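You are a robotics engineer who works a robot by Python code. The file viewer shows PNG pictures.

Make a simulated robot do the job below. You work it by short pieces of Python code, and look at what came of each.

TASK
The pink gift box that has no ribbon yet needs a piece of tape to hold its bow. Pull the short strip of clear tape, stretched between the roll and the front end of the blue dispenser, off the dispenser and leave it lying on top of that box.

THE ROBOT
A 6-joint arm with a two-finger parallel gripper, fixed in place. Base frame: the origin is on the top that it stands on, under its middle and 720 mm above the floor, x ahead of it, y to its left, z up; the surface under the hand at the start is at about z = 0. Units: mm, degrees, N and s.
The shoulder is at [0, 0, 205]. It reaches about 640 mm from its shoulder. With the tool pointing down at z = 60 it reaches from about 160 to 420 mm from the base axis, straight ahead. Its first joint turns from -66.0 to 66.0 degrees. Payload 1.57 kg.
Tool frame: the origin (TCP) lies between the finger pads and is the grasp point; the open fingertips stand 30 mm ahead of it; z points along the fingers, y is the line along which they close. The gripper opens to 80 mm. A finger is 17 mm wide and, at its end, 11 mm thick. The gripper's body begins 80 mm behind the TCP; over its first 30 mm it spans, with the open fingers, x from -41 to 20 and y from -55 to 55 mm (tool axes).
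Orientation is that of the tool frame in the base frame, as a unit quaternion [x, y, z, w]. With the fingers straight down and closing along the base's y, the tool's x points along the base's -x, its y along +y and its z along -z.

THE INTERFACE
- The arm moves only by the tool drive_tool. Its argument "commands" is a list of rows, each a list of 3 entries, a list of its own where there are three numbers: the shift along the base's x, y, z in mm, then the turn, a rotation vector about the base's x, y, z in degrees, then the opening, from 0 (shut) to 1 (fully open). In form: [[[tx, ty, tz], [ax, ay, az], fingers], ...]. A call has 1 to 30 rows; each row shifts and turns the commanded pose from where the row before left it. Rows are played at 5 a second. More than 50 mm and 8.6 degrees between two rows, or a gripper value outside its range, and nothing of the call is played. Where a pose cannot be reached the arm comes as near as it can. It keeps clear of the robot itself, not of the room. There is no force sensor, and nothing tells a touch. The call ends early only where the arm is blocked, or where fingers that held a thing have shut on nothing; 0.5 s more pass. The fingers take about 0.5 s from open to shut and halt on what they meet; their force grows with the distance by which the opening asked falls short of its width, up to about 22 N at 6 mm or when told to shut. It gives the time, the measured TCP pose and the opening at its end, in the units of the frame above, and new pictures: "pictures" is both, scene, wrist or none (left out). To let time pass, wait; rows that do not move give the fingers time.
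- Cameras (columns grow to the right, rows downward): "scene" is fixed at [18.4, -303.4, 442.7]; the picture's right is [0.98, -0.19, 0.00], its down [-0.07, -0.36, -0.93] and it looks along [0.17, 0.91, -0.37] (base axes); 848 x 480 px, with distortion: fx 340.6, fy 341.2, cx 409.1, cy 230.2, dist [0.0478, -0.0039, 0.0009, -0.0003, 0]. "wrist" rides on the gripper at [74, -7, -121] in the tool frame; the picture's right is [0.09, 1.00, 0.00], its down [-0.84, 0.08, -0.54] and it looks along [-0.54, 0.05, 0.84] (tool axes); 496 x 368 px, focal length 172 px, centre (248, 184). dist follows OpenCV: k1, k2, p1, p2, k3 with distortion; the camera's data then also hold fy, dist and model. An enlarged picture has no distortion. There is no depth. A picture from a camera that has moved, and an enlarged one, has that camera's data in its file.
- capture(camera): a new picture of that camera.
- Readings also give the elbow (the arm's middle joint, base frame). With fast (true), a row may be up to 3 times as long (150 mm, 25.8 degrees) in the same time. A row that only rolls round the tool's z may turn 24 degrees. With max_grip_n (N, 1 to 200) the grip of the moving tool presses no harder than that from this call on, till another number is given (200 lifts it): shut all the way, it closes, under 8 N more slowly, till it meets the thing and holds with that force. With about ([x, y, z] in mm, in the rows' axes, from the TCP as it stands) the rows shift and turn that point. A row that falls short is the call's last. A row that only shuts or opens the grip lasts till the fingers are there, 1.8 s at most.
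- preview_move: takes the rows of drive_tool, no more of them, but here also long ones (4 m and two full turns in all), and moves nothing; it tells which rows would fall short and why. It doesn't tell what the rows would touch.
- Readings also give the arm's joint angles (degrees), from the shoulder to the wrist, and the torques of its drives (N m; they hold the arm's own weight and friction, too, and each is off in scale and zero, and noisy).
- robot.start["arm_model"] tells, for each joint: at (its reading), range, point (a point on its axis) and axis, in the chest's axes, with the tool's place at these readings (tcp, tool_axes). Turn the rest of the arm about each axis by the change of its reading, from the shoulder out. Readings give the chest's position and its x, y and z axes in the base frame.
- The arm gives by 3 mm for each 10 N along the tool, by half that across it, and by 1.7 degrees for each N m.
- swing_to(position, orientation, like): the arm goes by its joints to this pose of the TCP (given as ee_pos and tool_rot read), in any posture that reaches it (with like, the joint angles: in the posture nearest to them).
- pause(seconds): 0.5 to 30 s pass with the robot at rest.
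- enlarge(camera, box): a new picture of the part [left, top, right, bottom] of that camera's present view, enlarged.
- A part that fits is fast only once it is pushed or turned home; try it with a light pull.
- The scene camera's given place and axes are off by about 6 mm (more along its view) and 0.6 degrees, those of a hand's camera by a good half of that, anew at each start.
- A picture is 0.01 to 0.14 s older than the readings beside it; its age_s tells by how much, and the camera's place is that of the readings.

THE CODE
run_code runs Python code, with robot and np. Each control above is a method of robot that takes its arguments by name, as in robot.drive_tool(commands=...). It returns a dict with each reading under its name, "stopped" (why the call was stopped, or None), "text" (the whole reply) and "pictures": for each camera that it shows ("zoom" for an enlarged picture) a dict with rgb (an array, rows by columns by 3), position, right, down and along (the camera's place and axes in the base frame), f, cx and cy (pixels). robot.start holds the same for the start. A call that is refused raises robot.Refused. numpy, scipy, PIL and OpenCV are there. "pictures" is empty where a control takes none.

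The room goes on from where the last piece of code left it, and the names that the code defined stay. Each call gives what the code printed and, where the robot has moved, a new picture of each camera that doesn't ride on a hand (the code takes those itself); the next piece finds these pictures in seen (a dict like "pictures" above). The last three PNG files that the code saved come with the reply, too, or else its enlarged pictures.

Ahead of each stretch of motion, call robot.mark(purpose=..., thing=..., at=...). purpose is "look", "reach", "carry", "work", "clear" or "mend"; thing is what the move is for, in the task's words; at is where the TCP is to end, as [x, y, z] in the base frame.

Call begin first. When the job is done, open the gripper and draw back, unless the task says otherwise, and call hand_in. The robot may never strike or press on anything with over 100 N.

Request:
begin()

```text
The code runs in /workdir/runs/start0.
time: 0.0
ee_pos: [173.9, 219.7, 217.8]
tool_rot: [-0.001, 1.0, 0.002, 0.0]
opening: 80.2
joint angles: [-59.8, 15.3, 0.0, 77.4, 0.1, 87.2, 59.7]
joint torques: [0.32, -3.48, 0.14, -1.89, -0.39, -0.02, -0.05]
elbow: [39.4, 70.5, 416.1]
chest position: [0.1, -1.0, 205.4]
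chest axes: [[1.0, 0.0002, 0.0], [-0.0002, 1.0, 0.0], [0.0, 0.0, 1.0]]
at 0 s; pictures: scene
```

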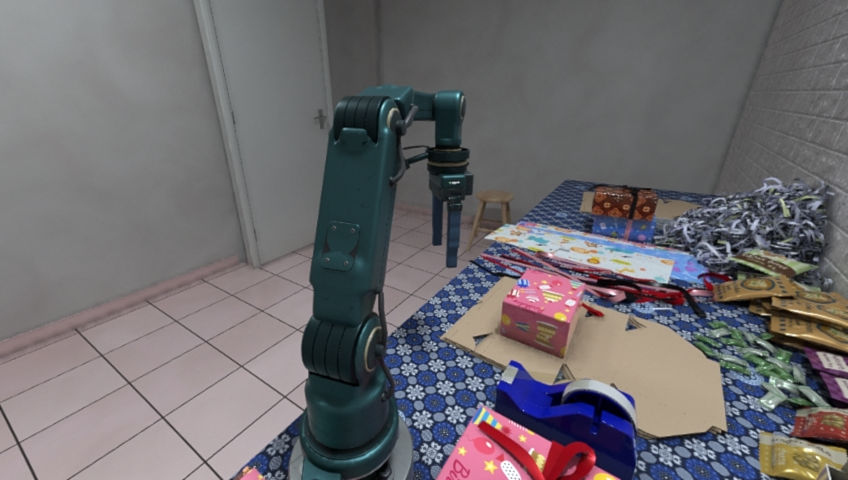

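```python
from PIL import Image
print(robot.start.keys())
print(robot.start["arm_model"])
for k,v in robot.start['pictures'].items():
    print(k,{a:b for a,b in v.items() if a!='rgb'})
r=robot.capture(camera='wrist')
w0=r['pictures']['wrist']; print({a:b for a,b in w0.items() if a!='rgb'})
Image.fromarray(w0['rgb']).resize((992,736),Image.LANCZOS).save('w0.png')
r=robot.enlarge(camera='scene',box=[480,340,660,480]); z1=r['pictures']['zoom']; print({a:b for a,b in z1.items() if a!='rgb'},z1['rgb'].shape)
Image.fromarray(z1['rgb']).save('z1.png')
r=robot.enlarge(camera='scene',box=[470,250,630,370]); z2=r['pictures']['zoom']; print({a:b for a,b in z2.items() if a!='rgb'})
Image.fromarray(z2['rgb']).save('z2.png')
```

```text
dict_keys(['stopped', 'text', 'time', 'ee_pos', 'tool_rot', 'opening', 'joint angles', 'joint torques', 'elbow', 'chest position', 'chest axes', 'pictures', 'arm_model'])
{'at': [-59.81, 15.32, 0.0, 77.36, 0.11, 87.19, 59.75], 'range': [[-64.0, 64.0], [-84.0, 118.0], [0.0, 0.0], [2.0, 147.0], [-164.0, 164.0], [-115.0, 115.0], [-172.0, 172.0]], 'point': [[0.0, 0.0, -105.0], [0.0, 0.0, 0.0], [9.0, 15.5, 65.6], [41.5, 71.3, 212.6], [73.1, 125.7, 233.1], [174.1, 218.8, 226.9], [174.0, 218.9, 167.9]], 'axis': [[0.0, 0.0, -1.0], [-0.8643, 0.5029, 0.0], [0.0, 0.0, 0.0], [-0.8643, 0.5029, 0.0], [0.5024, 0.8634, -0.0467], [-0.8643, 0.503, 0.0019], [-0.0005, 0.0029, -1.0]], 'slides': [False, False, False, False, False, False, False], 'tcp': [174.0, 219.4, 12.9], 'tool_axes': [[-1.0, -0.001, 0.0005], [-0.001, 1.0, 0.0029], [-0.0005, 0.0029, -1.0]]}
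scene {'position': array([  18.4, -303.4,  442.7]), 'right': array([ 0.9825, -0.1863,  0.    ]), 'down': array([-0.0691, -0.3646, -0.9286]), 'along': array([ 0.173 ,  0.9124, -0.3711]), 'f': 340.6, 'cx': 409.1, 'cy': 230.2, 'fy': 341.2, 'dist': array([ 0.0478, -0.0039,  0.0009, -0.0003,  0.    ]), 'model': 'radial', 'age_s': 0.023}
wrist {'position': array([100.4, 211.6, 338.7]), 'right': array([-0.0922,  0.9957,  0.0032]), 'down': array([0.8371, 0.0757, 0.5418]), 'along': array([ 0.5393,  0.0527, -0.8405]), 'f': 171.7, 'cx': 248.0, 'cy': 184.0, 'age_s': 0.018}
{'position': array([100.4, 211.6, 338.7]), 'right': array([-0.0922,  0.9957,  0.0032]), 'down': array([0.8371, 0.0757, 0.5418]), 'along': array([ 0.5393,  0.0527, -0.8405]), 'f': 171.7, 'cx': 248.0, 'cy': 184.0, 'age_s': 0.018}
{'position': array([  18.4, -303.4,  442.7]), 'right': array([ 0.9825, -0.1863,  0.    ]), 'down': array([-0.0691, -0.3646, -0.9286]), 'along': array([ 0.173 ,  0.9124, -0.3711]), 'f': 1203.3, 'cx': -129.5, 'cy': -376.0, 'age_s': 0.023} (482, 848, 3)
{'position': array([  18.4, -303.4,  442.7]), 'right': array([ 0.9825, -0.1863,  0.    ]), 'down': array([-0.0691, -0.3646, -0.9286]), 'along': array([ 0.173 ,  0.9124, -0.3711]), 'f': 1380.0, 'cx': -137.7, 'cy': -78.1, 'age_s': 0.023}
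at 0 s; pictures: w0.png, z1.png, z2.png
```

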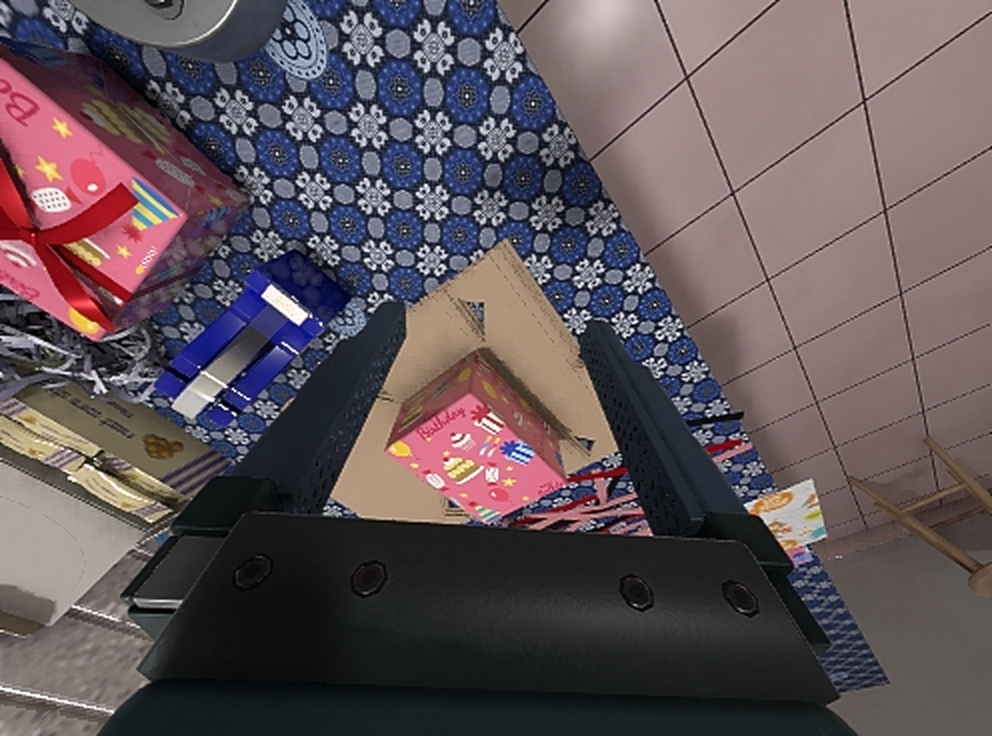

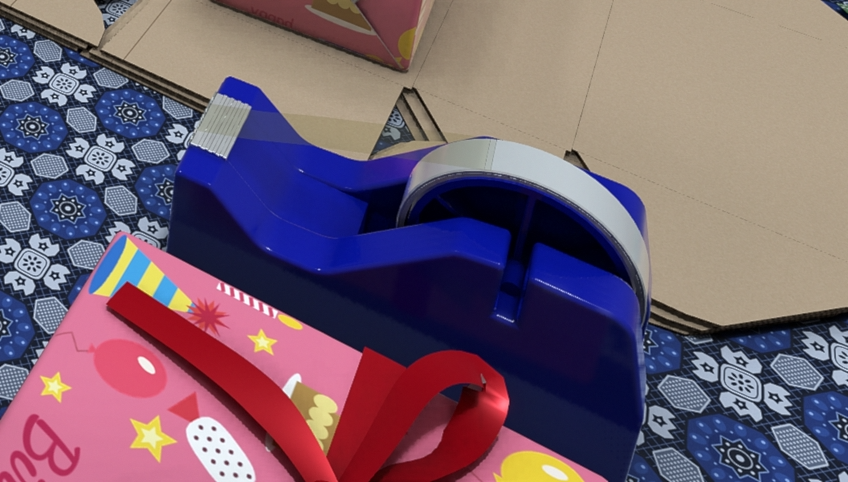

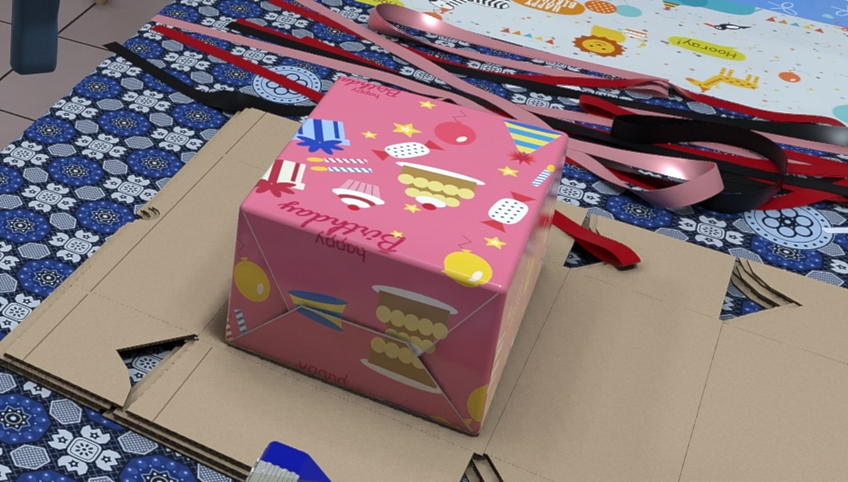

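```python
def zoom(cam,box,name):
    r=robot.enlarge(camera=cam,box=box); z=r['pictures']['zoom']
    Image.fromarray(z['rgb']).save(name+'.png'); print(name,z['rgb'].shape,z['f'],z['cx'],z['cy'])
    return z
wz1=zoom('wrist',[70,115,190,220],'wz1')
wz2=zoom('wrist',[180,165,300,270],'wz2')
z3=zoom('scene',[490,350,610,425],'z3')
```

```text
wz1 (368, 496, 3) 601.6 661.6 241.8
wz2 (368, 496, 3) 601.6 276.0 66.6
z3 (482, 848, 3) 2220.1 -476.7 -762.6
at 0 s; pictures: wz1.png, wz2.png, z3.png
```

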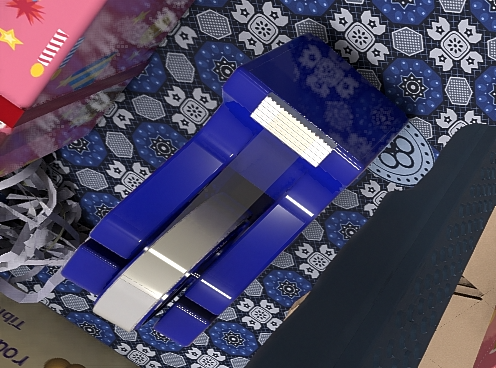

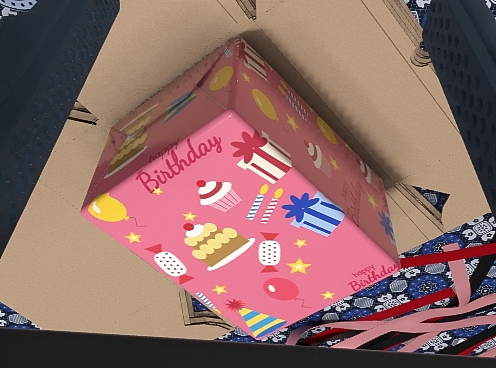

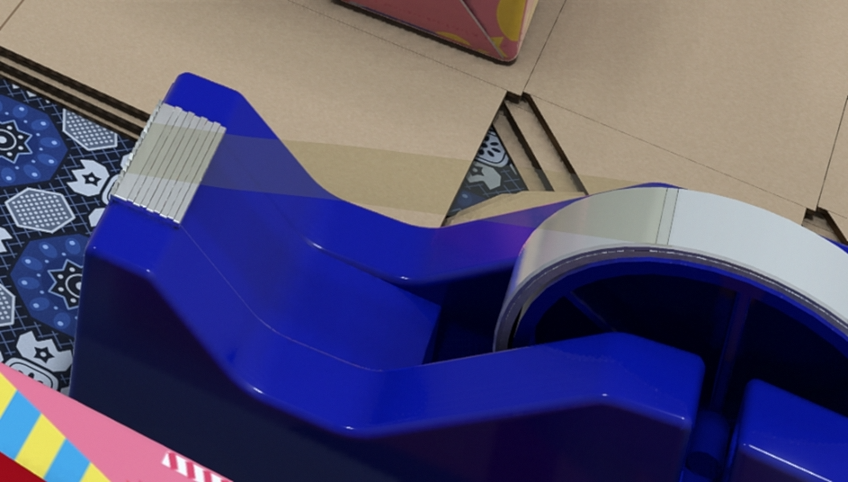

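```python
def up(z,name,s=2):
    im=Image.fromarray(z['rgb']); im.resize((im.width*s,im.height*s),Image.LANCZOS).save(name+'.png')
r=robot.enlarge(camera='wrist',box=[100,130,170,185]); wz3=r['pictures']['zoom']; up(wz3,'wz3')
r=robot.enlarge(camera='wrist',box=[75,160,150,215]); wz4=r['pictures']['zoom']; up(wz4,'wz4')
up(wz2,'wz2')
for z in (wz3,wz4): print(z['f'],z['cx'],z['cy'])
```

```text
1148.5 1004.1 361.3
1135.2 1144.1 160.9
at 0 s; pictures: wz3.png, wz4.png, wz2.png
```

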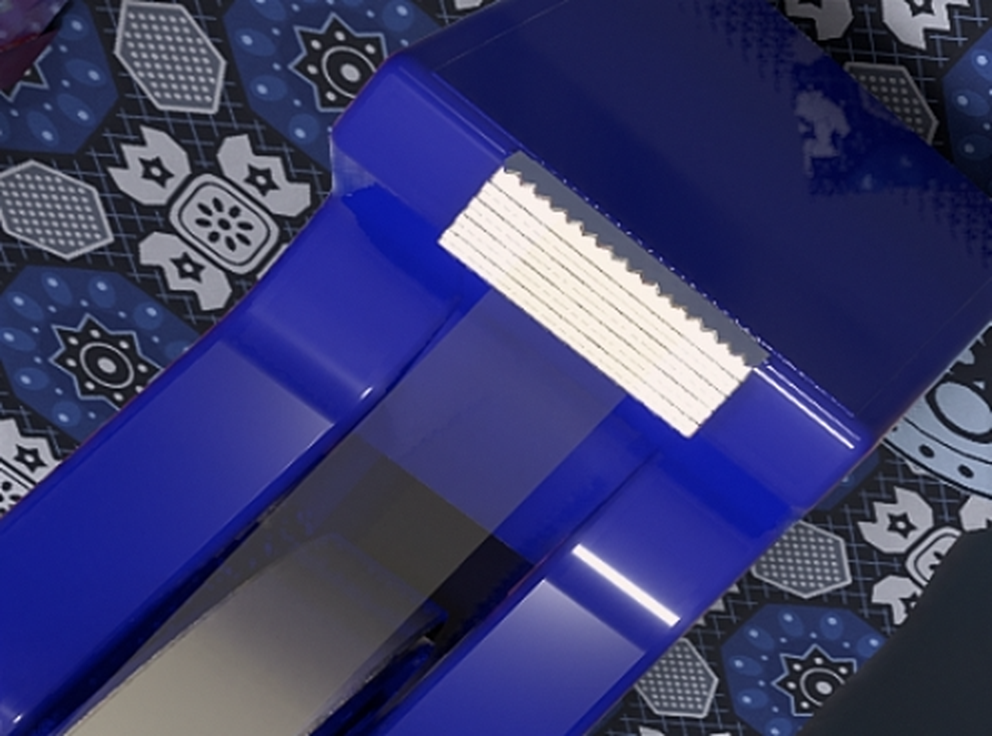

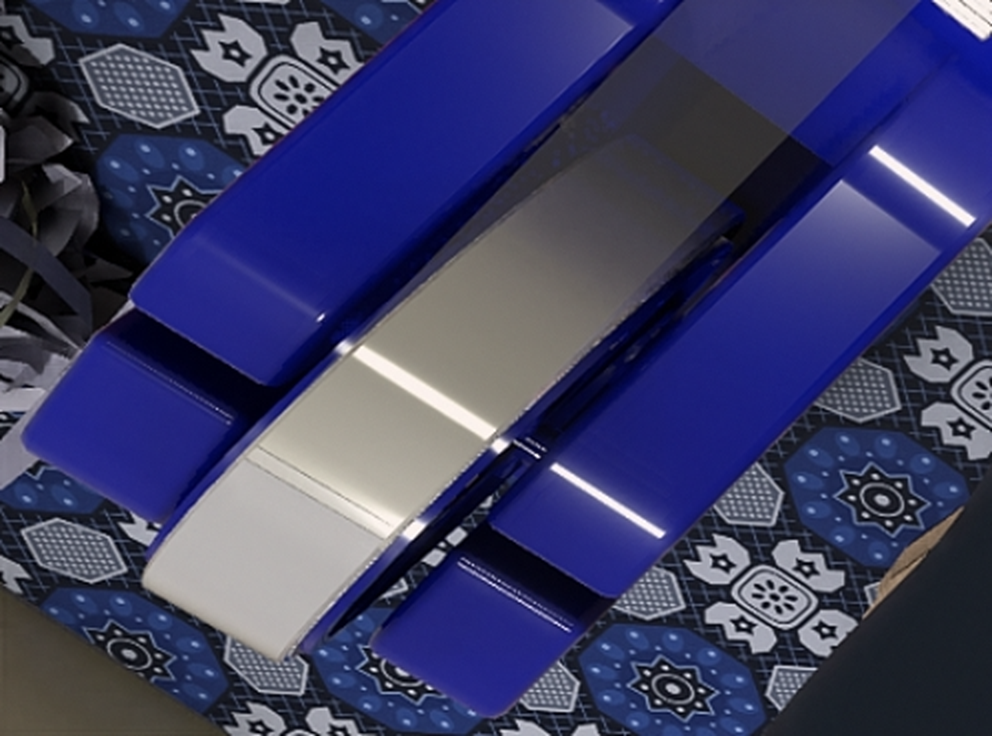

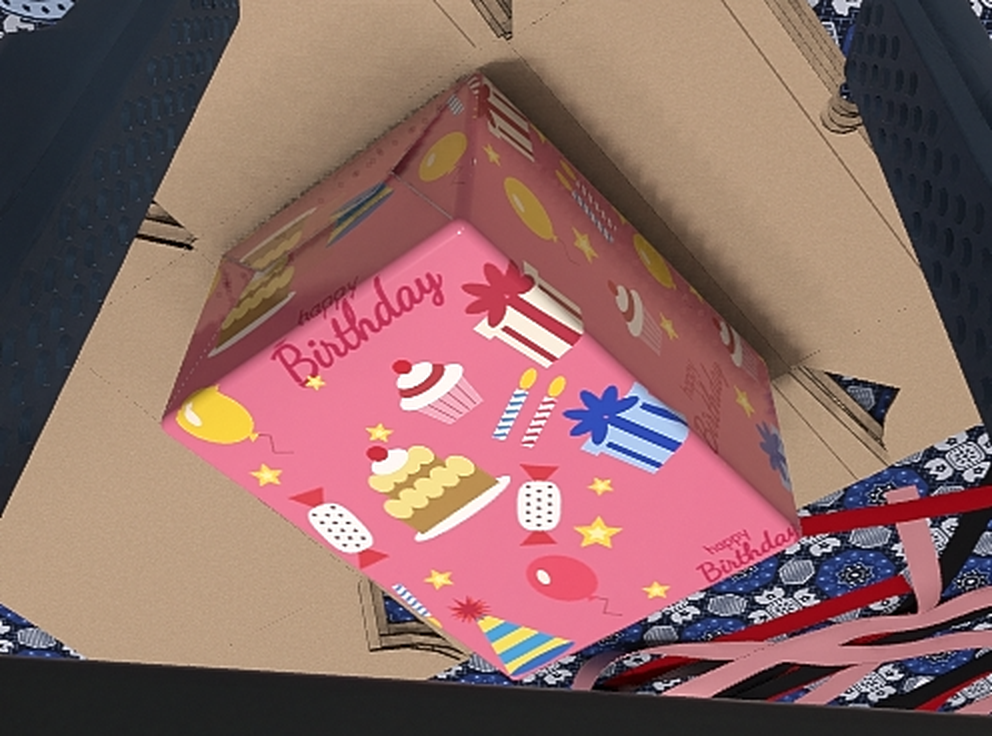

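```python
def ray(c,u,v):
    d=c['along']+c['right']*(u-c['cx'])/c['f']+c['down']*(v-c['cy'])/c.get('fy',c['f'])
    return np.array(c['position'],float),d/np.linalg.norm(d)
def tri(*rs):
    A=np.zeros((3,3));b=np.zeros(3)
    for p,d in rs:
        M=np.eye(3)-np.outer(d,d);A+=M;b+=M@p
    x=np.linalg.solve(A,b)
    return x,[np.round((np.eye(3)-np.outer(d,d))@(p-x),1) for p,d in rs]
def proj(c,P):
    q=np.array(P,float)-c['position'];z=q@c['along']
    return np.array([c['cx']+c['f']*(q@c['right'])/z,c['cy']+c.get('fy',c['f'])*(q@c['down'])/z]).T
def onz(r,z):
    p,d=r;return p+d*(z-p[2])/d[2]
np.set_printoptions(precision=1,suppress=True)
C={'cut_nr':(z3,180,222,wz3,440,242),'cut_fr':(z3,226,127,wz3,690,437),'cut_nf':(z3,112,196,wz3,503,168),'cut_ff':(z3,163,103,wz3,755,368),
'tp_n':(z3,200,184,wz3,492,288),'tp_f':(z3,223,135,wz3,627,393),'te_n':(z3,668,246,wz4,247,459),'te_f':(z3,679,189,wz4,385,540),
'slot_in':(z3,703,357,wz4,265,386),'slot_out':(z3,692,422,wz4,133,300),
'b1':(z2,242,208,wz2,460,222),'b2':(z2,503,291,wz2,163,420),'b3':(z2,568,133,wz2,513,680),'b4':(z2,340,75,wz2,802,530),
's1':(z2,405,130,wz2,597,533),'s2':(z2,495,242,wz2,267,475),'s3':(z2,427,104,wz2,655,590),'s4':(z2,411,208,wz2,379,432),
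'bb1':(z2,225,342,wz2,478,70),'bb2':(z2,478,435,wz2,222,260)}
P={}
for k,(a,u,v,b,s,t) in C.items():
    x,e=tri(ray(a,u,v),ray(b,s/2,t/2));P[k]=x;print(k,x,e[0])
```

```text
cut_nr [223.4  28.9  68. ] [ 1.7 -0.1  0.8]
cut_fr [247.5  53.5  67.1] [ 1.1 -0.1  0.6]
cut_nf [212.8  38.9  67.6] [ 1.4 -0.1  0.6]
cut_ff [237.1  63.6  66.6] [ 1.1 -0.1  0.6]
tp_n [229.4  34.9  70.7] [ 3.  -0.2  1.5]
tp_f [242.1  48.   70. ] [ 2.4 -0.1  1.4]
te_n [292.8 -27.9 107. ] [0. 0. 0.]
te_f [304.6 -15.4 106.8] [-0.1 -0.  -0.1]
slot_in [295.1 -39.   89.8] [ 0.5 -0.   0.4]
slot_out [283.3 -51.3  89.6] [ 0.8 -0.   0.6]
b1 [297.2 205.8  77.9] [-0.8  0.  -0.6]
b2 [375.3 121.4  82.3] [-0.8 -0.  -0.9]
b3 [489.8 234.5  83.5] [-2.  -0.4 -3.1]
b4 [412.2 323.4  76.7] [-1.5 -0.2 -1.9]
s1 [411.9 255.7  81.3] [-2.3 -0.3 -2.9]
s2 [392.4 152.1  84.6] [-1.4 -0.1 -1.6]
s3 [437.9 278.   81.8] [-2.2 -0.3 -3.1]
s4 [372.2 185.7  83.1] [-1.6 -0.1 -1.7]
bb1 [296.3 206.7  -0.6] [ 0.2 -0.   0.1]
bb2 [377.5 121.3   4.7] [-0.6 -0.  -0.5]
at 0 s; pictures: none, as the robot has not moved
```

```python
z4=zoom('scene',[495,355,555,395],'z4')
z5=zoom('scene',[550,365,610,405],'z5')
z6=zoom('scene',[400,165,500,280],'z6')
```

```text
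z4 (482, 848, 3) 4157.0 -970.5 -1497.1
z5 (482, 848, 3) 4148.5 -1614.2 -1600.9
z6 (482, 848, 3) 1431.9 252.5 273.1
at 0 s; pictures: z4.png, z5.png, z6.png
```

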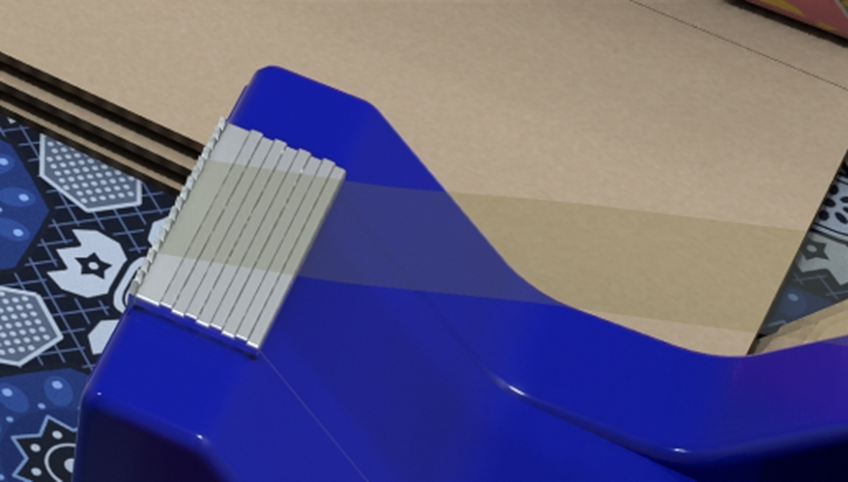

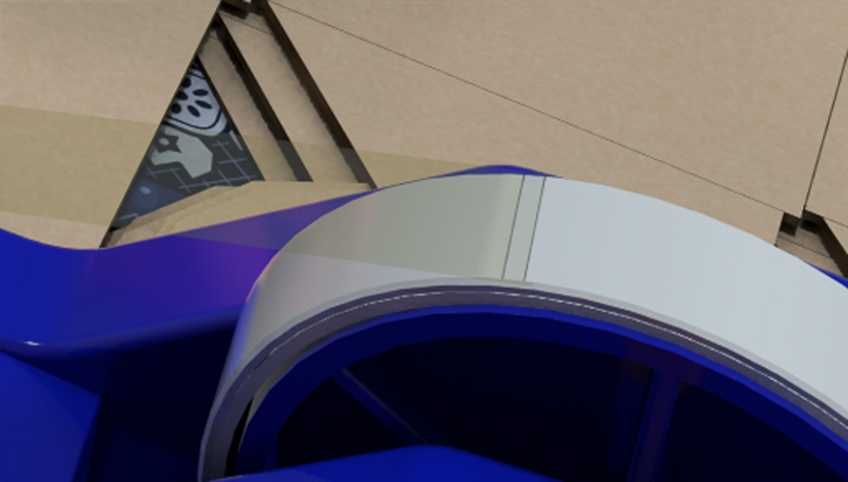

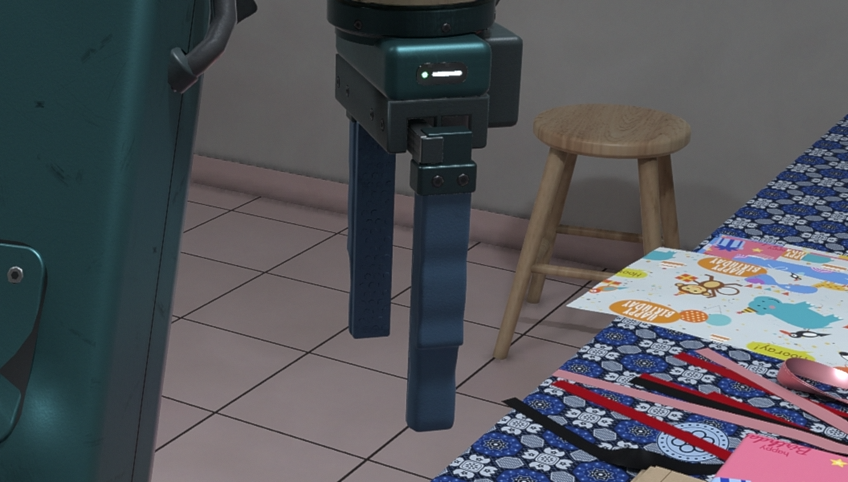

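```python
from scipy.spatial.transform import Rotation as R
from PIL import ImageDraw
p0=np.array(robot.start['ee_pos']);R0=R.from_quat(robot.start['tool_rot'])
def draw(z,pts,name,s=2,col=(255,0,0),lines=()):
    im=Image.fromarray(z['rgb']); im=im.resize((im.width*s,im.height*s),Image.LANCZOS); d=ImageDraw.Draw(im)
    for p in pts:
        u,v=proj(z,p)*s; d.ellipse([u-2,v-2,u+2,v+2],fill=col)
    for a,b in lines:
        d.line([*(proj(z,a)*s),*(proj(z,b)*s)],fill=(0,255,0))
    im.save(name+'.png')
def tips(p,Rr,o):
    return [p+Rr.apply([x,s*(o/2+t),30]) for x in(-8.5,8.5) for s in(-1,1) for t in (0,11)]
wf1=robot.enlarge(camera='wrist',box=[160,135,230,190])['pictures']['zoom']
wf2=robot.enlarge(camera='wrist',box=[265,145,335,200])['pictures']['zoom']
T=tips(p0,R0,80.2)
draw(wf1,T,'a');draw(wf2,T,'b');draw(z6,T,'c')
```

```text
at 0 s; pictures: a.png, b.png, c.png
```

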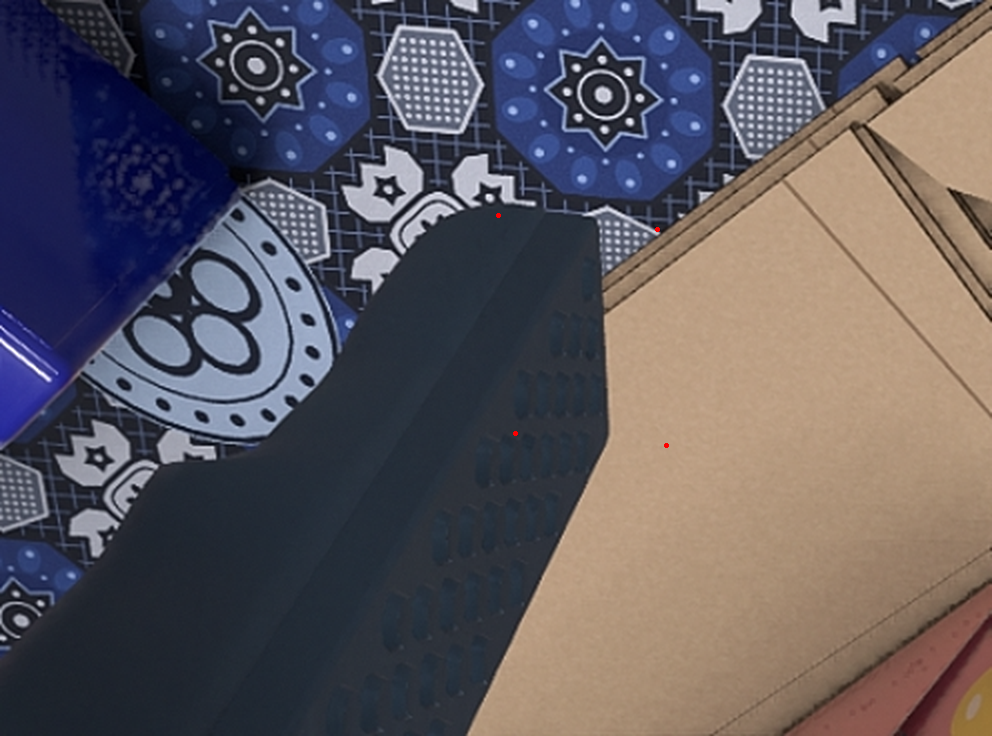

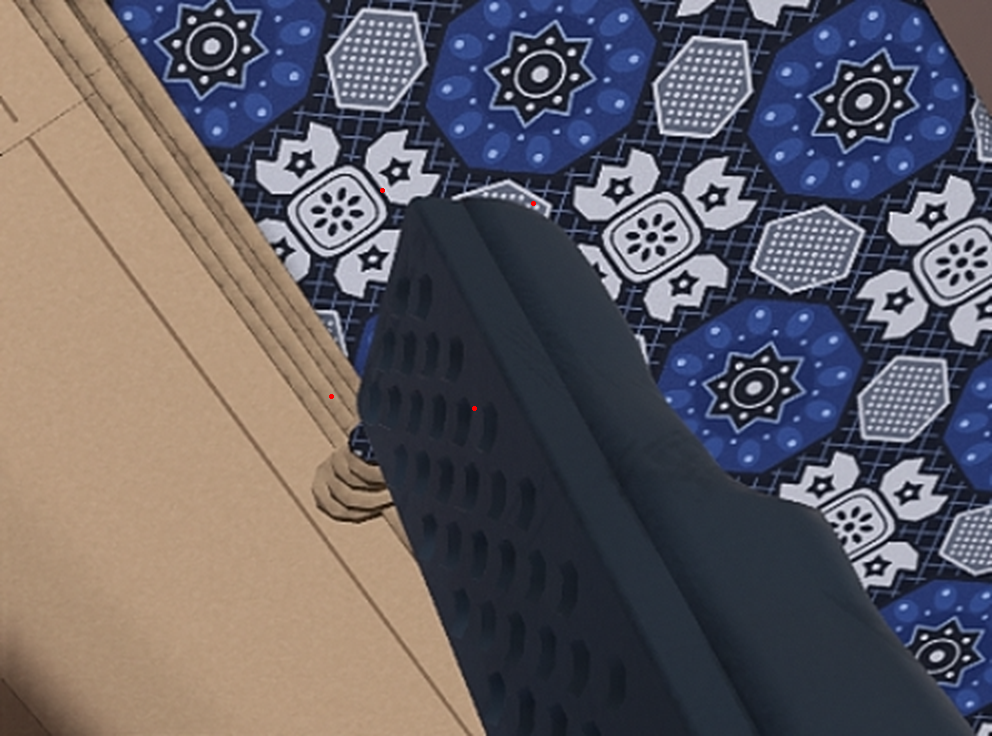

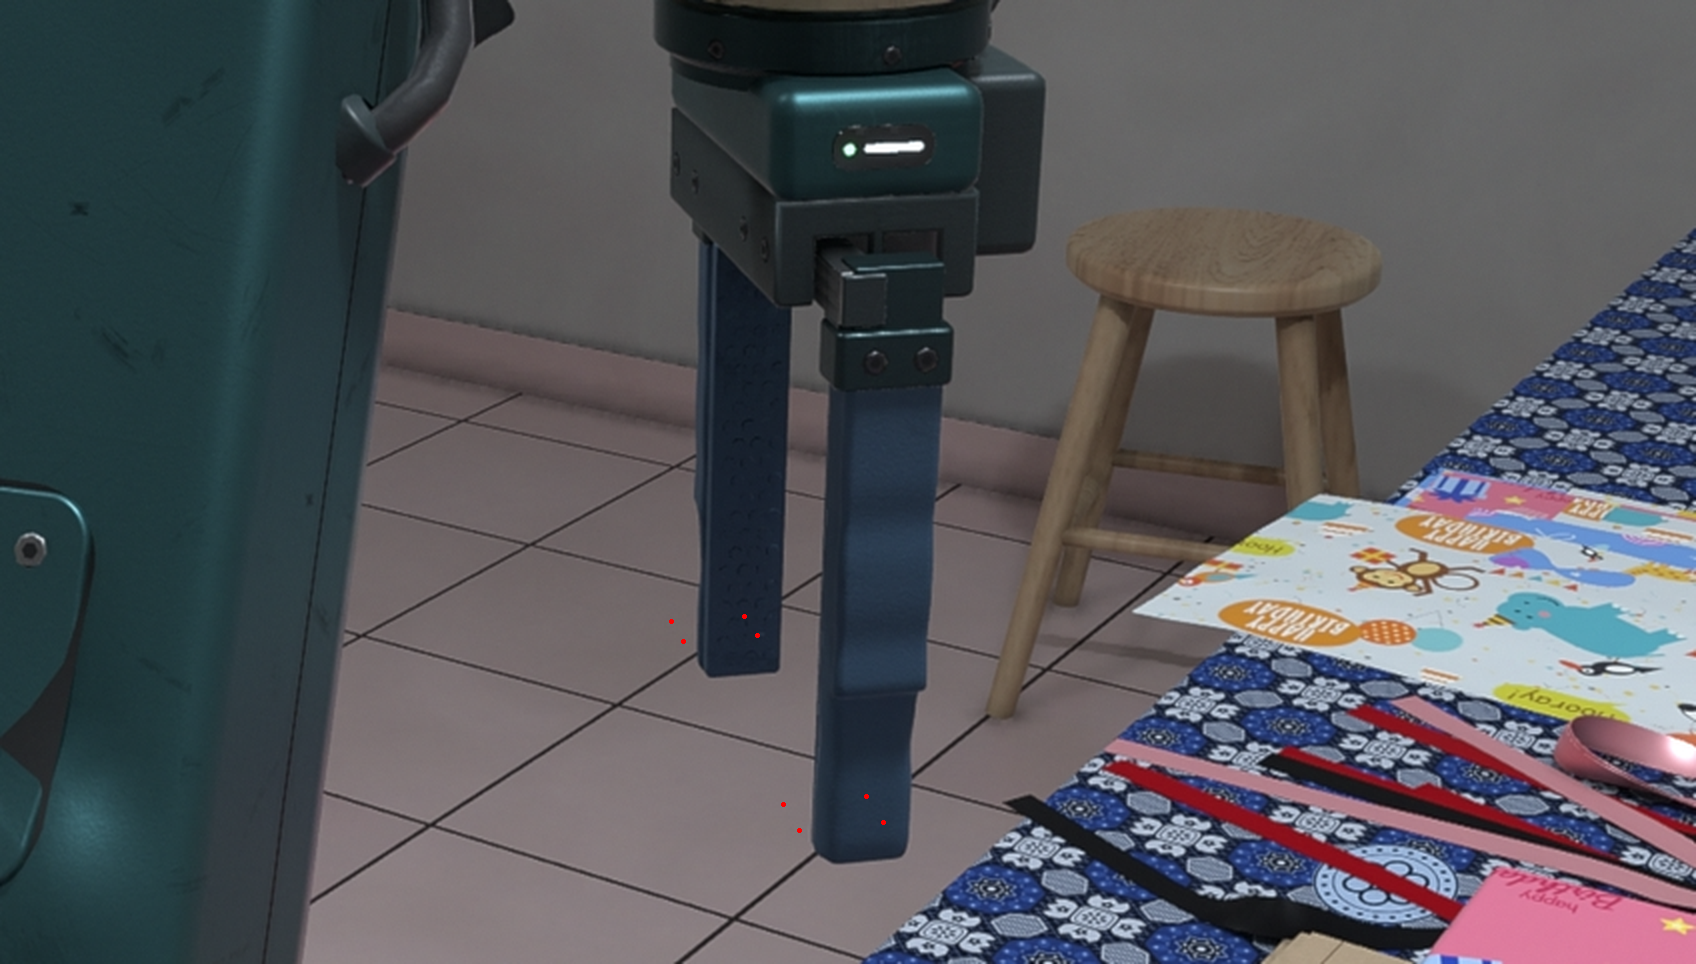

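```python
import cv2
def tiles(cam,x0,y0,x1,y1,w,h):
    out=[]
    for y in range(y0,y1-10,h-10):
        for x in range(x0,x1-10,w-10):
            xx=min(x,x1-w);yy=min(y,y1-h)
            out.append(robot.enlarge(camera=cam,box=[xx,yy,xx+w,yy+h])['pictures']['zoom'])
    return out
TS=tiles('scene',300,200,848,480,240,140)
TW0=tiles('wrist',0,0,496,280,150,110)
print(len(TS),len(TW0))
def ortho(ts,z,x0,x1,y0,y1,s=2):
    X,Y=np.meshgrid(np.arange(x0,x1,1/s),np.arange(y1,y0,-1/s))
    Pp=np.stack([X.ravel(),Y.ravel(),np.full(X.size,z)],1)
    out=np.zeros(X.shape+(3,),np.uint8);best=np.full(X.shape,0.)
    for t in ts:
        uv=proj(t,Pp).reshape(X.shape+(2,)).astype(np.float32)-0.5;h,w=t['rgb'].shape[:2]
        m=np.minimum(np.minimum(uv[...,0],w-1-uv[...,0]),np.minimum(uv[...,1],h-1-uv[...,1]))
        m[((Pp-t['position'])@t['along']).reshape(X.shape)<10]=-1
        im=cv2.remap(t['rgb'],uv[...,0],uv[...,1],cv2.INTER_LINEAR);k=m>best
        out[k]=im[k];best[k]=m[k]
    return out
oS=ortho(TS,0,0,520,-120,400);oW=ortho(TW0,0,0,520,-120,400)
Image.fromarray(oS).save('a.png');Image.fromarray(oW).save('b.png')
```

```text
9 12
at 0 s; pictures: a.png, b.png
```

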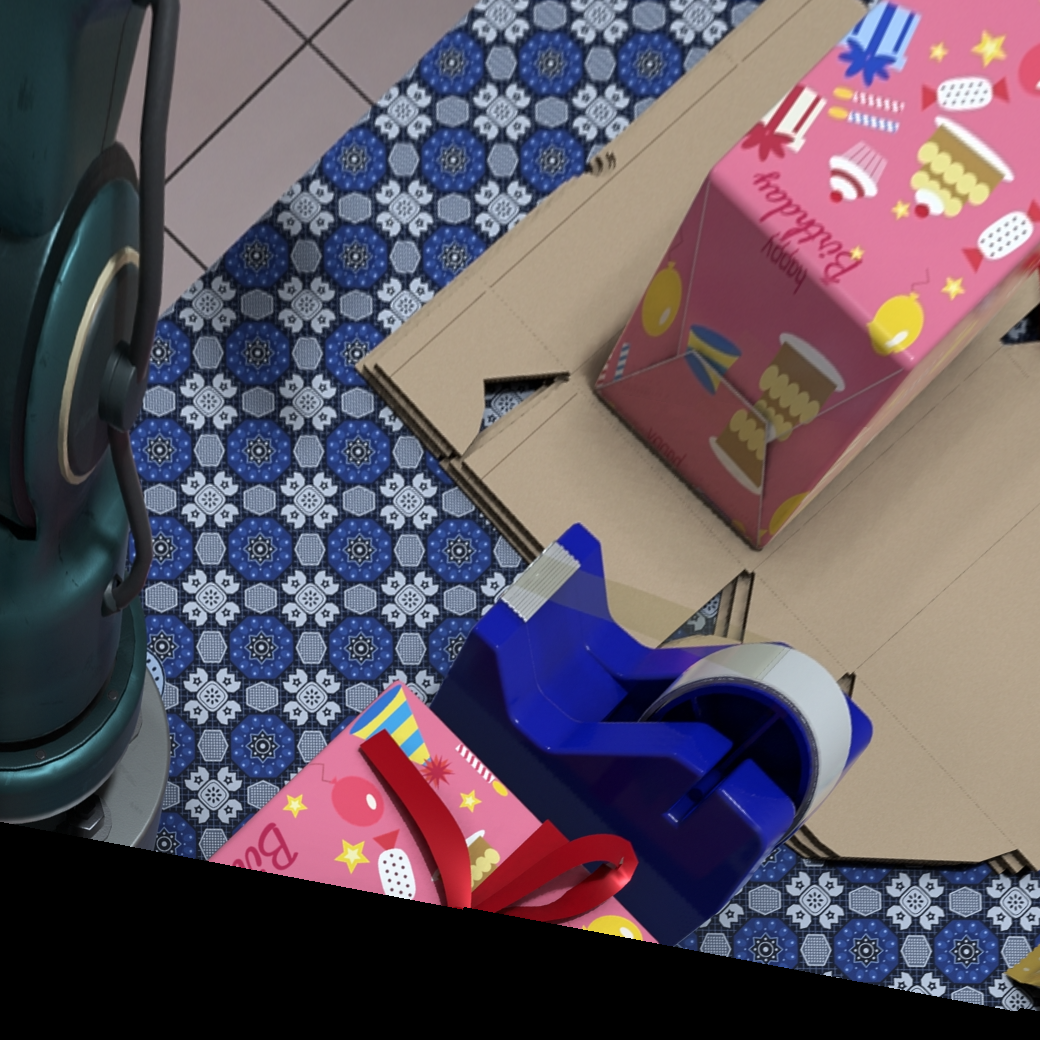

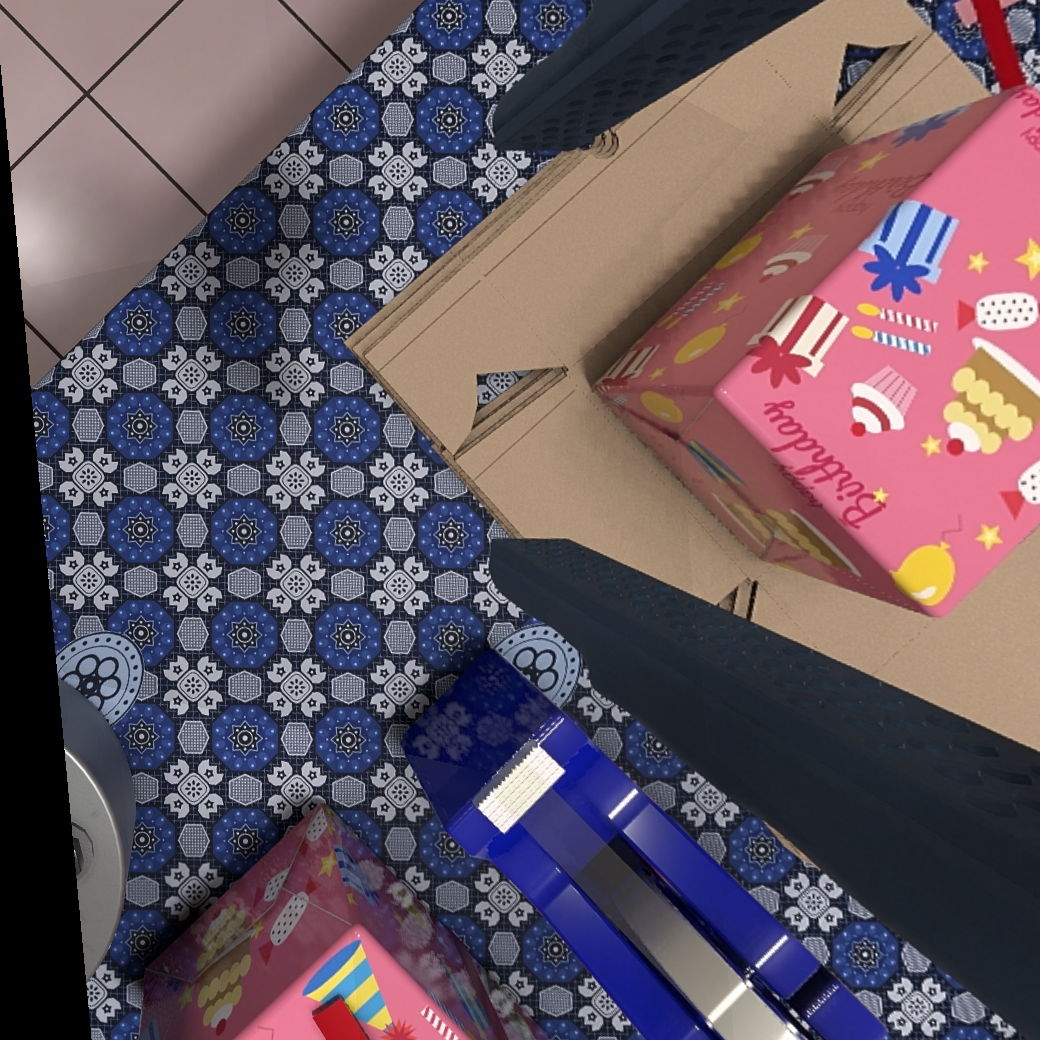

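```python
from scipy.optimize import least_squares
from scipy.ndimage import maximum_filter
g=lambda a:cv2.cvtColor(a,cv2.COLOR_RGB2GRAY).astype(np.float32)
def symc(G,u,v,r=20):
    # centre of point symmetry near (u,v)
    t=G[v-r:v+r+1,u-r:u+r+1][::-1,::-1].copy();W=G[v-r-6:v+r+7,u-r-6:u+r+7]
    m=cv2.matchTemplate(W,t,cv2.TM_CCOEFF_NORMED);j,i=np.unravel_index(m.argmax(),m.shape)
    if not(0<i<12 and 0<j<12):return None
    sp=lambda a,b,c:0.5*(a-c)/(a-2*b+c)
    return u+(i-6+sp(*m[j,i-1:i+2]))/2,v+(j-6+sp(*m[j-1:j+2,i]))/2,m.max()
tpl=cv2.GaussianBlur(g(oW),(0,0),1)[531-20:531+21,243-20:243+21]
def rosettes(o,x0,y1,s=2,thr=0.72):
    G=cv2.GaussianBlur(g(o),(0,0),0.8);m=cv2.matchTemplate(G,tpl,cv2.TM_CCOEFF_NORMED)
    out=[]
    for j,i in zip(*np.where((m==maximum_filter(m,31))&(m>thr))):
        u,v=i+20,j+20
        if min(u,v)<28 or u>G.shape[1]-29 or v>G.shape[0]-29:continue
        c=symc(G,u,v)
        if c and c[2]>0.85: out.append([x0+c[0]/s,y1-c[1]/s,0])
    return np.array(out)
oS=ortho(TS,0,0,800,-150,500);oW=ortho(TW0,0,0,800,-150,500)
rS=rosettes(oS,0,500);rW=rosettes(oW,0,500)
iS=(rS[:,:2]-[178.5,223.5])/[50,49.3];iW=(rW[:,:2]-[173,237.5])/51.8
print(np.c_[rS[:,:2],iS]);print(np.c_[rW[:,:2],iW])
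```

```text
[[275.1 368.4   1.9   2.9]
 [324.6 368.    2.9   2.9]
 [176.9 320.7  -0.    2. ]
 [226.4 320.2   1.    2. ]
 [275.9 320.    1.9   2. ]
 [128.6 223.8  -1.    0. ]
 [726.3 218.4  11.   -0.1]
 [ 79.6 175.3  -2.   -1. ]
 [129.2 174.8  -1.   -1. ]
 [178.9 174.4   0.   -1. ]
 [677.6 169.7  10.   -1.1]
 [777.7 168.9  12.   -1.1]
 [129.9 125.7  -1.   -2. ]
 [179.6 125.3   0.   -2. ]
 [229.3 124.8   1.   -2. ]
 [130.5  76.5  -1.   -3. ]
 [180.3  76.    0.   -3. ]
 [131.1  27.2  -0.9  -4. ]
 [582.4 -27.    8.1  -5.1]
 [432.8 -75.    5.1  -6.1]
 [483.  -75.6   6.1  -6.1]]
[[276.1 443.4   2.    4. ]
 [224.4 392.2   1.    3. ]
 [276.3 391.3   2.    3. ]
 [172.7 341.1  -0.    2. ]
 [224.5 340.2   1.    2. ]
 [121.  290.   -1.    1. ]
 [ 69.4 239.   -2.    0. ]
 [121.3 238.1  -1.    0. ]
 [ 69.7 187.2  -2.   -1. ]
 [121.5 186.3  -1.   -1. ]
 [173.3 185.4   0.   -1. ]
 [ 70.  135.4  -2.   -2. ]
 [121.8 134.5  -1.   -2. ]
 [173.5 133.7   0.   -2. ]
 [225.3 132.8   1.   -2. ]
 [122.   82.8  -1.   -3. ]
 [173.7  82.    0.   -3. ]
 [122.3  31.2  -1.   -4. ]
 [174.   30.3   0.   -4. ]]
at 0 s; pictures: none, as the robot has not moved
```

```python
cS=robot.start['pictures']['scene']
def axes(c): return np.stack([c['right'],c['down'],c['along']],1)
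def nrm(c,u,v): return np.array([(u-c['cx'])/c['f'],(v-c['cy'])/c['f']])
def nrmP(c,Pp):
    q=(Pp-c['position'])@axes(c);return q[...,:2]/q[...,2:]
def corr(c,e):
    A=axes(c);B=A@R.from_rotvec(np.radians(e[3:6])).as_matrix();d=dict(c)
    d['position']=c['position']+A@e[:3];d['right'],d['down'],d['along']=B.T;return d
oSn=nrmP(cS,rS);oWn=nrmP(w0,rW);iSr=np.round(iS);iWr=np.round(iW)
keys=[k for k in C if k not in('tp_n','tp_f','slot_out','b4','bb1','bb2')]
fo=[(wf1,597/2,217/2,1,-1),(wf1,608/2,436/2,-1,-1),(wf2,410/2,197/2,1,1),(wf2,357/2,410/2,-1,1)]
fs=[(z6,707/2,677/2,1,1,0),(z6,780/2,671/2,-1,1,0),(z6,826/2,864/2,1,-1,1),(z6,909/2,857/2,-1,-1,1)]
def res(x,show=False):
    eS,eW=x[:6],x[6:12];ox,oy,an,per,zt,gap,ft,fw,fth=x[12:21]
    S=corr(cS,eS);W=corr(w0,eW);M=per*np.array([[np.cos(an),np.sin(an)],[-np.sin(an),np.cos(an)]])
    L=lambda I:np.c_[I@M+[ox,oy],np.full(len(I),zt)]
    r={}
    r['ls']=((nrmP(S,L(iSr))-oSn)/0.0005).ravel();r['lw']=((nrmP(W,L(iWr))-oWn)/0.0005).ravel()
    t=[]
    for k in keys:
        a,u,v,b,s,tt=C[k];p1,d1=ray(corr(a,eS),u,v);p2,d2=ray(corr(b,eW),s/2,tt/2);n=np.cross(d1,d2);t.append((p1-p2)@n/np.linalg.norm(n)/0.7)
    r['ep']=np.array(t)
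    r['fw']=np.concatenate([(nrmP(W,p0+R0.apply([sx*fw,sy*gap,ft]))-nrm(c,u,v))/0.003 for c,u,v,sx,sy in fo])
    r['fs']=np.concatenate([(nrmP(S,p0+R0.apply([sx*fw,sy*(gap+fth*o),ft]))-nrm(c,u,v))/0.002 for c,u,v,sx,sy,o in fs])
    r['pr']=np.r_[eS/[4,4,8,.5,.5,.5],eW/[2.5,2.5,5,.3,.3,.3],zt/2,(gap-40.1)/1.5,(ft-30)/1,(fw-8.5)/.5,(fth-9)/2]
    if show:
        for k in r:print(k,np.round(r[k],1))
    return np.concatenate(list(r.values()))
sol=least_squares(res,np.r_[np.zeros(12),173,237,0,51,0,40,30,8.5,9]);x=sol.x
np.set_printoptions(precision=2,suppress=True)
print(x);res(x,True);print(np.sqrt(np.diag(np.linalg.inv(sol.jac.T@sol.jac))))
eS,eW=x[:6],x[6:12]
for k,(a,u,v,b,s,t) in C.items():
    xx,e=tri(ray(corr(a,eS),u,v),ray(corr(b,eW),s/2,t/2));P[k]=xx;print(k,xx,e[0])
```

```text
[ -3.24   5.9    0.74   1.24  -0.47  -0.25  -1.13   0.25   6.93   0.12
   0.73  -0.   174.97 240.9    0.01  50.79   0.02  41.37  29.45   8.31
   8.06]
ls [ 5.7  0.5  5.9  0.7  4.  -0.1  4.6 -0.1  5.   0.3  0.7 -0.1 -2.2  0.5
 -2.6  0.3 -0.9  0.1  0.6 -0.2 -1.9 -0.6 -4.6 -0.2 -2.5  0.6 -0.8  0.1
  0.5 -0.2 -4.4  1.7 -2.2  1.  -6.4  3.6 -1.9 -2.8  1.7  0.6  1.2 -0.7]
lw [ 0.6 -1.3 -0.1  0.9  5.4 -0.6 -1.3  2.9  4.3  1.4 -3.6  4.5 -7.1  4.7
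 -0.4  2.8 -5.2  1.6  1.1  1.1  6.1  1.1 -5.6 -2.   0.7 -1.   5.7  0.2
 10.   1.1 -1.7 -3.3  3.6 -1.  -6.1 -5.9 -0.2 -2.4]
ep [ 0.3  0.8  2.   1.4  0.9  0.6 -0.4  2.9 -0.5 -0.1  3.   1.   1.8  2.1]
fw [ 0.1 -0.5  0.1  0.1  0.3 -1.6  0.  -2. ]
fs [ 2.4 -0.7  2.3 -0.6  2.1 -1.2  2.1 -1.1]
pr [-0.8  1.5  0.1  2.5 -0.9 -0.5 -0.5  0.1  1.4  0.4  2.4 -0.   0.   0.8
 -0.6 -0.4 -0.5]
[1.83 1.1  4.93 0.04 0.17 0.07 0.37 0.62 1.81 0.08 0.11 0.15 0.48 0.35
 0.   0.41 1.61 0.47 0.89 0.23 1.53]
cut_nr [221.34  38.92  69.84] [-0.1  0.  -0.1]
cut_fr [244.35  63.22  70.2 ] [-0.2  0.  -0.1]
cut_nf [210.72  48.73  69.79] [-0.6  0.1 -0.3]
cut_ff [233.88  73.05  70.13] [-0.4  0.  -0.2]
tp_n [227.04  44.91  72.85] [ 1.3 -0.1  0.7]
tp_f [239.22  57.82  72.79] [ 1.  -0.1  0.6]
te_n [290.93 -16.9  106.  ] [-0.2  0.  -0.2]
te_f [302.23  -4.5  106.29] [-0.2 -0.  -0.1]
slot_in [293.48 -27.87  88.76] [ 0.1 -0.   0.1]
slot_out [282.14 -40.07  88.02] [ 0.2 -0.   0.2]
b1 [287.82 209.27  88.37] [-0.8  0.  -0.6]
b2 [367.19 129.36  87.95] [0.1 0.  0.1]
b3 [475.07 238.    92.91] [0. 0. 0.]
b4 [394.33 319.44  91.81] [0.2 0.  0.3]
s1 [397.43 256.99  92.74] [-0.7 -0.1 -0.8]
s2 [382.76 158.86  91.41] [-0.2 -0.  -0.3]
s3 [421.92 278.12  93.87] [-0.4 -0.  -0.5]
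s4 [361.57 190.79  91.61] [-0.5 -0.  -0.5]
bb1 [287.52 210.9   11.84] [-0.6  0.  -0.3]
bb2 [369.24 129.7   12.48] [-0.1  0.  -0.1]
at 0 s; pictures: none, as the robot has not moved
```

```python
def res(x,show=False):
    eS,eW=x[:6],x[6:12];ox,oy,m1,m2,m3,m4,zt,gap,ft,fw,fth=x[12:23]
    S=corr(cS,eS);W=corr(w0,eW);M=np.array([[m1,m2],[m3,m4]])
    L=lambda I:np.c_[I@M+[ox,oy],np.full(len(I),zt)]
    r={}
    r['ls']=((nrmP(S,L(iSr))-oSn)/0.0004).ravel();r['lw']=((nrmP(W,L(iWr))-oWn)/0.0004).ravel()
    t=[];zs=[]
    for k in keys:
        a,u,v,b,s,tt=C[k];p1,d1=ray(corr(a,eS),u,v);p2,d2=ray(corr(b,eW),s/2,tt/2);n=np.cross(d1,d2);t.append((p1-p2)@n/np.linalg.norm(n)/0.7)
        if k in('s1','s2','s3','s4'): zs.append(tri((p1,d1),(p2,d2))[0][2])
    r['ep']=np.array(t);r['lv']=(np.array(zs)-np.mean(zs))/0.5
    r['fw']=np.concatenate([(nrmP(W,p0+R0.apply([sx*fw,sy*gap,ft]))-nrm(c,u,v))/0.003 for c,u,v,sx,sy in fo])
    r['fs']=np.concatenate([(nrmP(S,p0+R0.apply([sx*fw,sy*(gap+fth*o),ft]))-nrm(c,u,v))/0.003 for c,u,v,sx,sy,o in fs])
    r['pr']=np.r_[eS/[4,4,8,.5,.5,.5],eW/[2.5,2.5,5,.3,.3,.3],zt/2,(gap-40.1)/1.5,(ft-30)/1,(fw-8.5)/.5,(fth-9)/2]
    if show:
        for k in r:print(k,np.round(r[k],1))
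    return np.concatenate(list(r.values()))
sol=least_squares(res,np.r_[np.zeros(12),173,237,51,0,0,51,0,40,30,8.5,9]);x=sol.x
print(x);res(x,True);print(np.sqrt(np.diag(np.linalg.inv(sol.jac.T@sol.jac))))
eS,eW=x[:6],x[6:12]
for k,(a,u,v,b,s,t) in C.items():
    xx,e=tri(ray(corr(a,eS),u,v),ray(corr(b,eW),s/2,t/2));P[k]=xx;print(k,xx,e[0])
```

```text
[ -3.32  -2.15  -3.88   0.62  -0.19   0.26   1.34  -1.19   8.93  -0.09
  -0.04  -0.41 175.52 237.3   50.56  -0.58  -0.54  50.57   0.18  40.88
  29.79   8.29   9.05]
ls [-0.1 -0.2 -0.  -0.2 -0.1 -0.1 -0.  -0.3  0.   0.   0.2  0.2 -0.2 -0.
  0.2  0.1  0.1  0.1  0.1  0.1 -0.2 -0.2  0.2 -0.1  0.  -0.   0.  -0.
  0.  -0.  -0.1 -0.1 -0.  -0.1 -0.2 -0.2 -0.  -0.   0.2  0.   0.3  0.1]
lw [-0.2 -0.2 -0.1 -0.  -0.1 -0.3  0.2  0.1 -0.1  0.1  0.1  0.2  0.  -0.
 -0.   0.1 -0.2 -0.  -0.   0.1 -0.1  0.1 -0.4 -0.  -0.1 -0.  -0.   0.1
  0.2 -0.3 -0.  -0.1  0.1 -0.   0.1 -0.1  0.4 -0.2]
ep [-0.5 -0.3  1.2  0.2  0.3 -0.  -0.6 -0.1 -1.7 -0.9  0.7 -0.4 -0.4  0.1]
lv [-0.4 -0.2  0.7 -0.2]
fw [ 0.   0.1  0.1  0.7  0.2 -0.2 -0.2 -0.4]
fs [-0.   0.1 -0.1  0.1 -0.2  0.2 -0.3  0.1]
pr [-0.8 -0.5 -0.5  1.2 -0.4  0.5  0.5 -0.5  1.8 -0.3 -0.1 -1.4  0.1  0.5
 -0.2 -0.4  0. ]
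[1.87 1.21 5.   0.04 0.17 0.07 0.37 0.61 1.91 0.08 0.11 0.16 0.56 0.33
 0.41 0.17 0.16 0.4  1.64 0.5  0.9  0.23 1.7 ]
cut_nr [222.82  36.6   69.54] [ 0.1 -0.   0.1]
cut_fr [246.12  60.88  69.55] [ 0.1 -0.   0. ]
cut_nf [212.09  46.6   69.52] [-0.4  0.  -0.2]
cut_ff [235.55  70.87  69.5 ] [-0.1  0.  -0. ]
tp_n [228.61  42.6   72.46] [ 1.6 -0.1  0.8]
tp_f [240.95  55.51  72.22] [ 1.3 -0.1  0.7]
te_n [293.23 -20.06 106.  ] [-0.1 -0.  -0.1]
te_f [304.72  -7.63 106.11] [0. 0. 0.]
slot_in [295.72 -31.33  88.73] [0.2 0.  0.1]
slot_out [284.2  -43.56  88.16] [ 0.3 -0.   0.2]
b1 [290.57 207.85  86.12] [ 0. -0.  0.]
b2 [371.12 126.97  85.68] [0.4 0.  0.4]
b3 [482.   236.85  88.32] [0.2 0.  0.3]
b4 [400.01 319.48  86.73] [0.9 0.1 1.1]
s1 [402.73 256.15  88.54] [-0.2 -0.  -0.2]
s2 [387.16 156.77  88.66] [0.1 0.  0.1]
s3 [427.98 277.64  89.12] [0.1 0.  0.1]
s4 [365.7  189.14  88.66] [-0. -0. -0.]
bb1 [289.79 208.35   9.54] [-0.2  0.  -0.1]
bb2 [372.65 126.37   9.86] [-0.1 -0.  -0.1]
at 0 s; pictures: none, as the robot has not moved
```

```python
A0=(P['cut_nf']+P['cut_ff'])/2;B0=(P['te_n']+P['te_f'])/2
uh=B0-A0;uh[2]=0;uh/=np.linalg.norm(uh);wv=np.array([-uh[1],uh[0],0]);print(A0,B0,uh,np.degrees(np.arctan2(uh[1],uh[0])))
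def onw(c,u,v,w):
    p,d=ray(corr(c,eS),u,v);t=(w-(p-A0)@wv)/(d@wv);q=p+t*d;return np.array([(q-A0)@uh,q[2]])
for k in ('cut_nr','cut_fr','tp_n','tp_f','te_n','te_f','slot_in','slot_out'):print(k,(P[k]-A0)@uh,(P[k]-A0)@wv)
print('near edge');N=[onw(*a,-8.5) for a in[(z4,157,254),(z4,300,274),(z4,555,303),(z4,755,329),(z5,280,253),(z5,503,279),(z5,525,281)]];print(np.array(N))
print('far edge');F=[onw(*a,8.5) for a in[(z4,205,161),(z4,342,178),(z4,445,190),(z4,805,231),(z5,150,123),(z5,524,175),(z5,545,177)]];print(np.array(F))
for e in(N,F):
    c=np.polyfit(*np.array(e).T,1);print(c,np.degrees(np.arctan(c[0])))
print('outer wall');print(np.array([onw(z3,*a,-31) for a in[(93,248),(150,272),(245,385),(345,432),(605,400),(690,422)]]))
print('roll near edge');print(np.array([onw(z3,*a,-9.5) for a in[(497,345),(505,305),(530,275),(580,252),(640,246)]]))
print('floor far edge');print(np.array([onw(z3,*a,13) for a in[(226,135),(300,235),(360,272),(438,305)]]))
print('ribbon box corner',tri(ray(corr(z1,eS),121,233),ray(corr(w0,eW),187/2,215/2)))
BC=(P['b1']+P['b2']+P['b3']+P['b4'])/4;BC[2]=88.6;bl=(P['b3']+P['b4']-P['b1']-P['b2'])/2;print(BC,np.linalg.norm(bl),np.degrees(np.arctan2(bl[1],bl[0])),np.linalg.norm(P['b1']-P['b2']))
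```

```text
[223.82  58.73  69.51] [298.97 -13.85 106.06] [ 0.72 -0.69  0.  ] -44.003358298691644
cut_nr 14.653764596041151 -16.622131528920903
cut_fr 14.548433042917194 17.033982488785405
tp_n 14.649800244905363 -8.272794147259313
tp_f 14.560310583918929 9.578821903864783
te_n 104.66018325724161 -8.461731670155913
te_f 104.29044566966077 8.461731670155851
slot_in 114.28151842566922 -14.841712972983698
slot_out 114.49196977135372 -31.641725960682376
near edge
[[ -0.2   69.06]
 [ 16.49  74.84]
 [ 44.44  85.46]
 [ 65.    92.82]
 [ 82.02  97.67]
 [102.61 105.47]
 [104.57 106.29]]
far edge
[[ -0.13  70.01]
 [ 16.17  75.67]
 [ 27.98  79.88]
 [ 66.58  93.77]
 [ 65.8   93.47]
 [102.33 105.35]
 [104.26 106.1 ]]
[ 0.35 69.27] 19.47316487319685
[ 0.35 70.23] 19.106927295219176
outer wall
[[  0.61  66.73]
 [ 13.2   67.06]
 [ 35.58  48.41]
 [ 56.29  48.12]
 [100.23  84.43]
 [114.39  87.71]]
roll near edge
[[ 79.19  66.02]
 [ 79.17  76.9 ]
 [ 82.49  86.83]
 [ 90.26  97.25]
 [100.04 104.25]]
floor far edge
[[15.7  71.03]
 [34.63 51.83]
 [48.29 48.59]
 [65.02 48.56]]
ribbon box corner (array([164.95,   5.29,  75.34]), [array([ 0.3, -0. ,  0.1]), array([-0.3,  0. , -0.1])])
[385.93 222.79  88.6 ] 156.21938993327288 45.15442595546795 114.1517704425536
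at 0 s; pictures: none, as the robot has not moved
```

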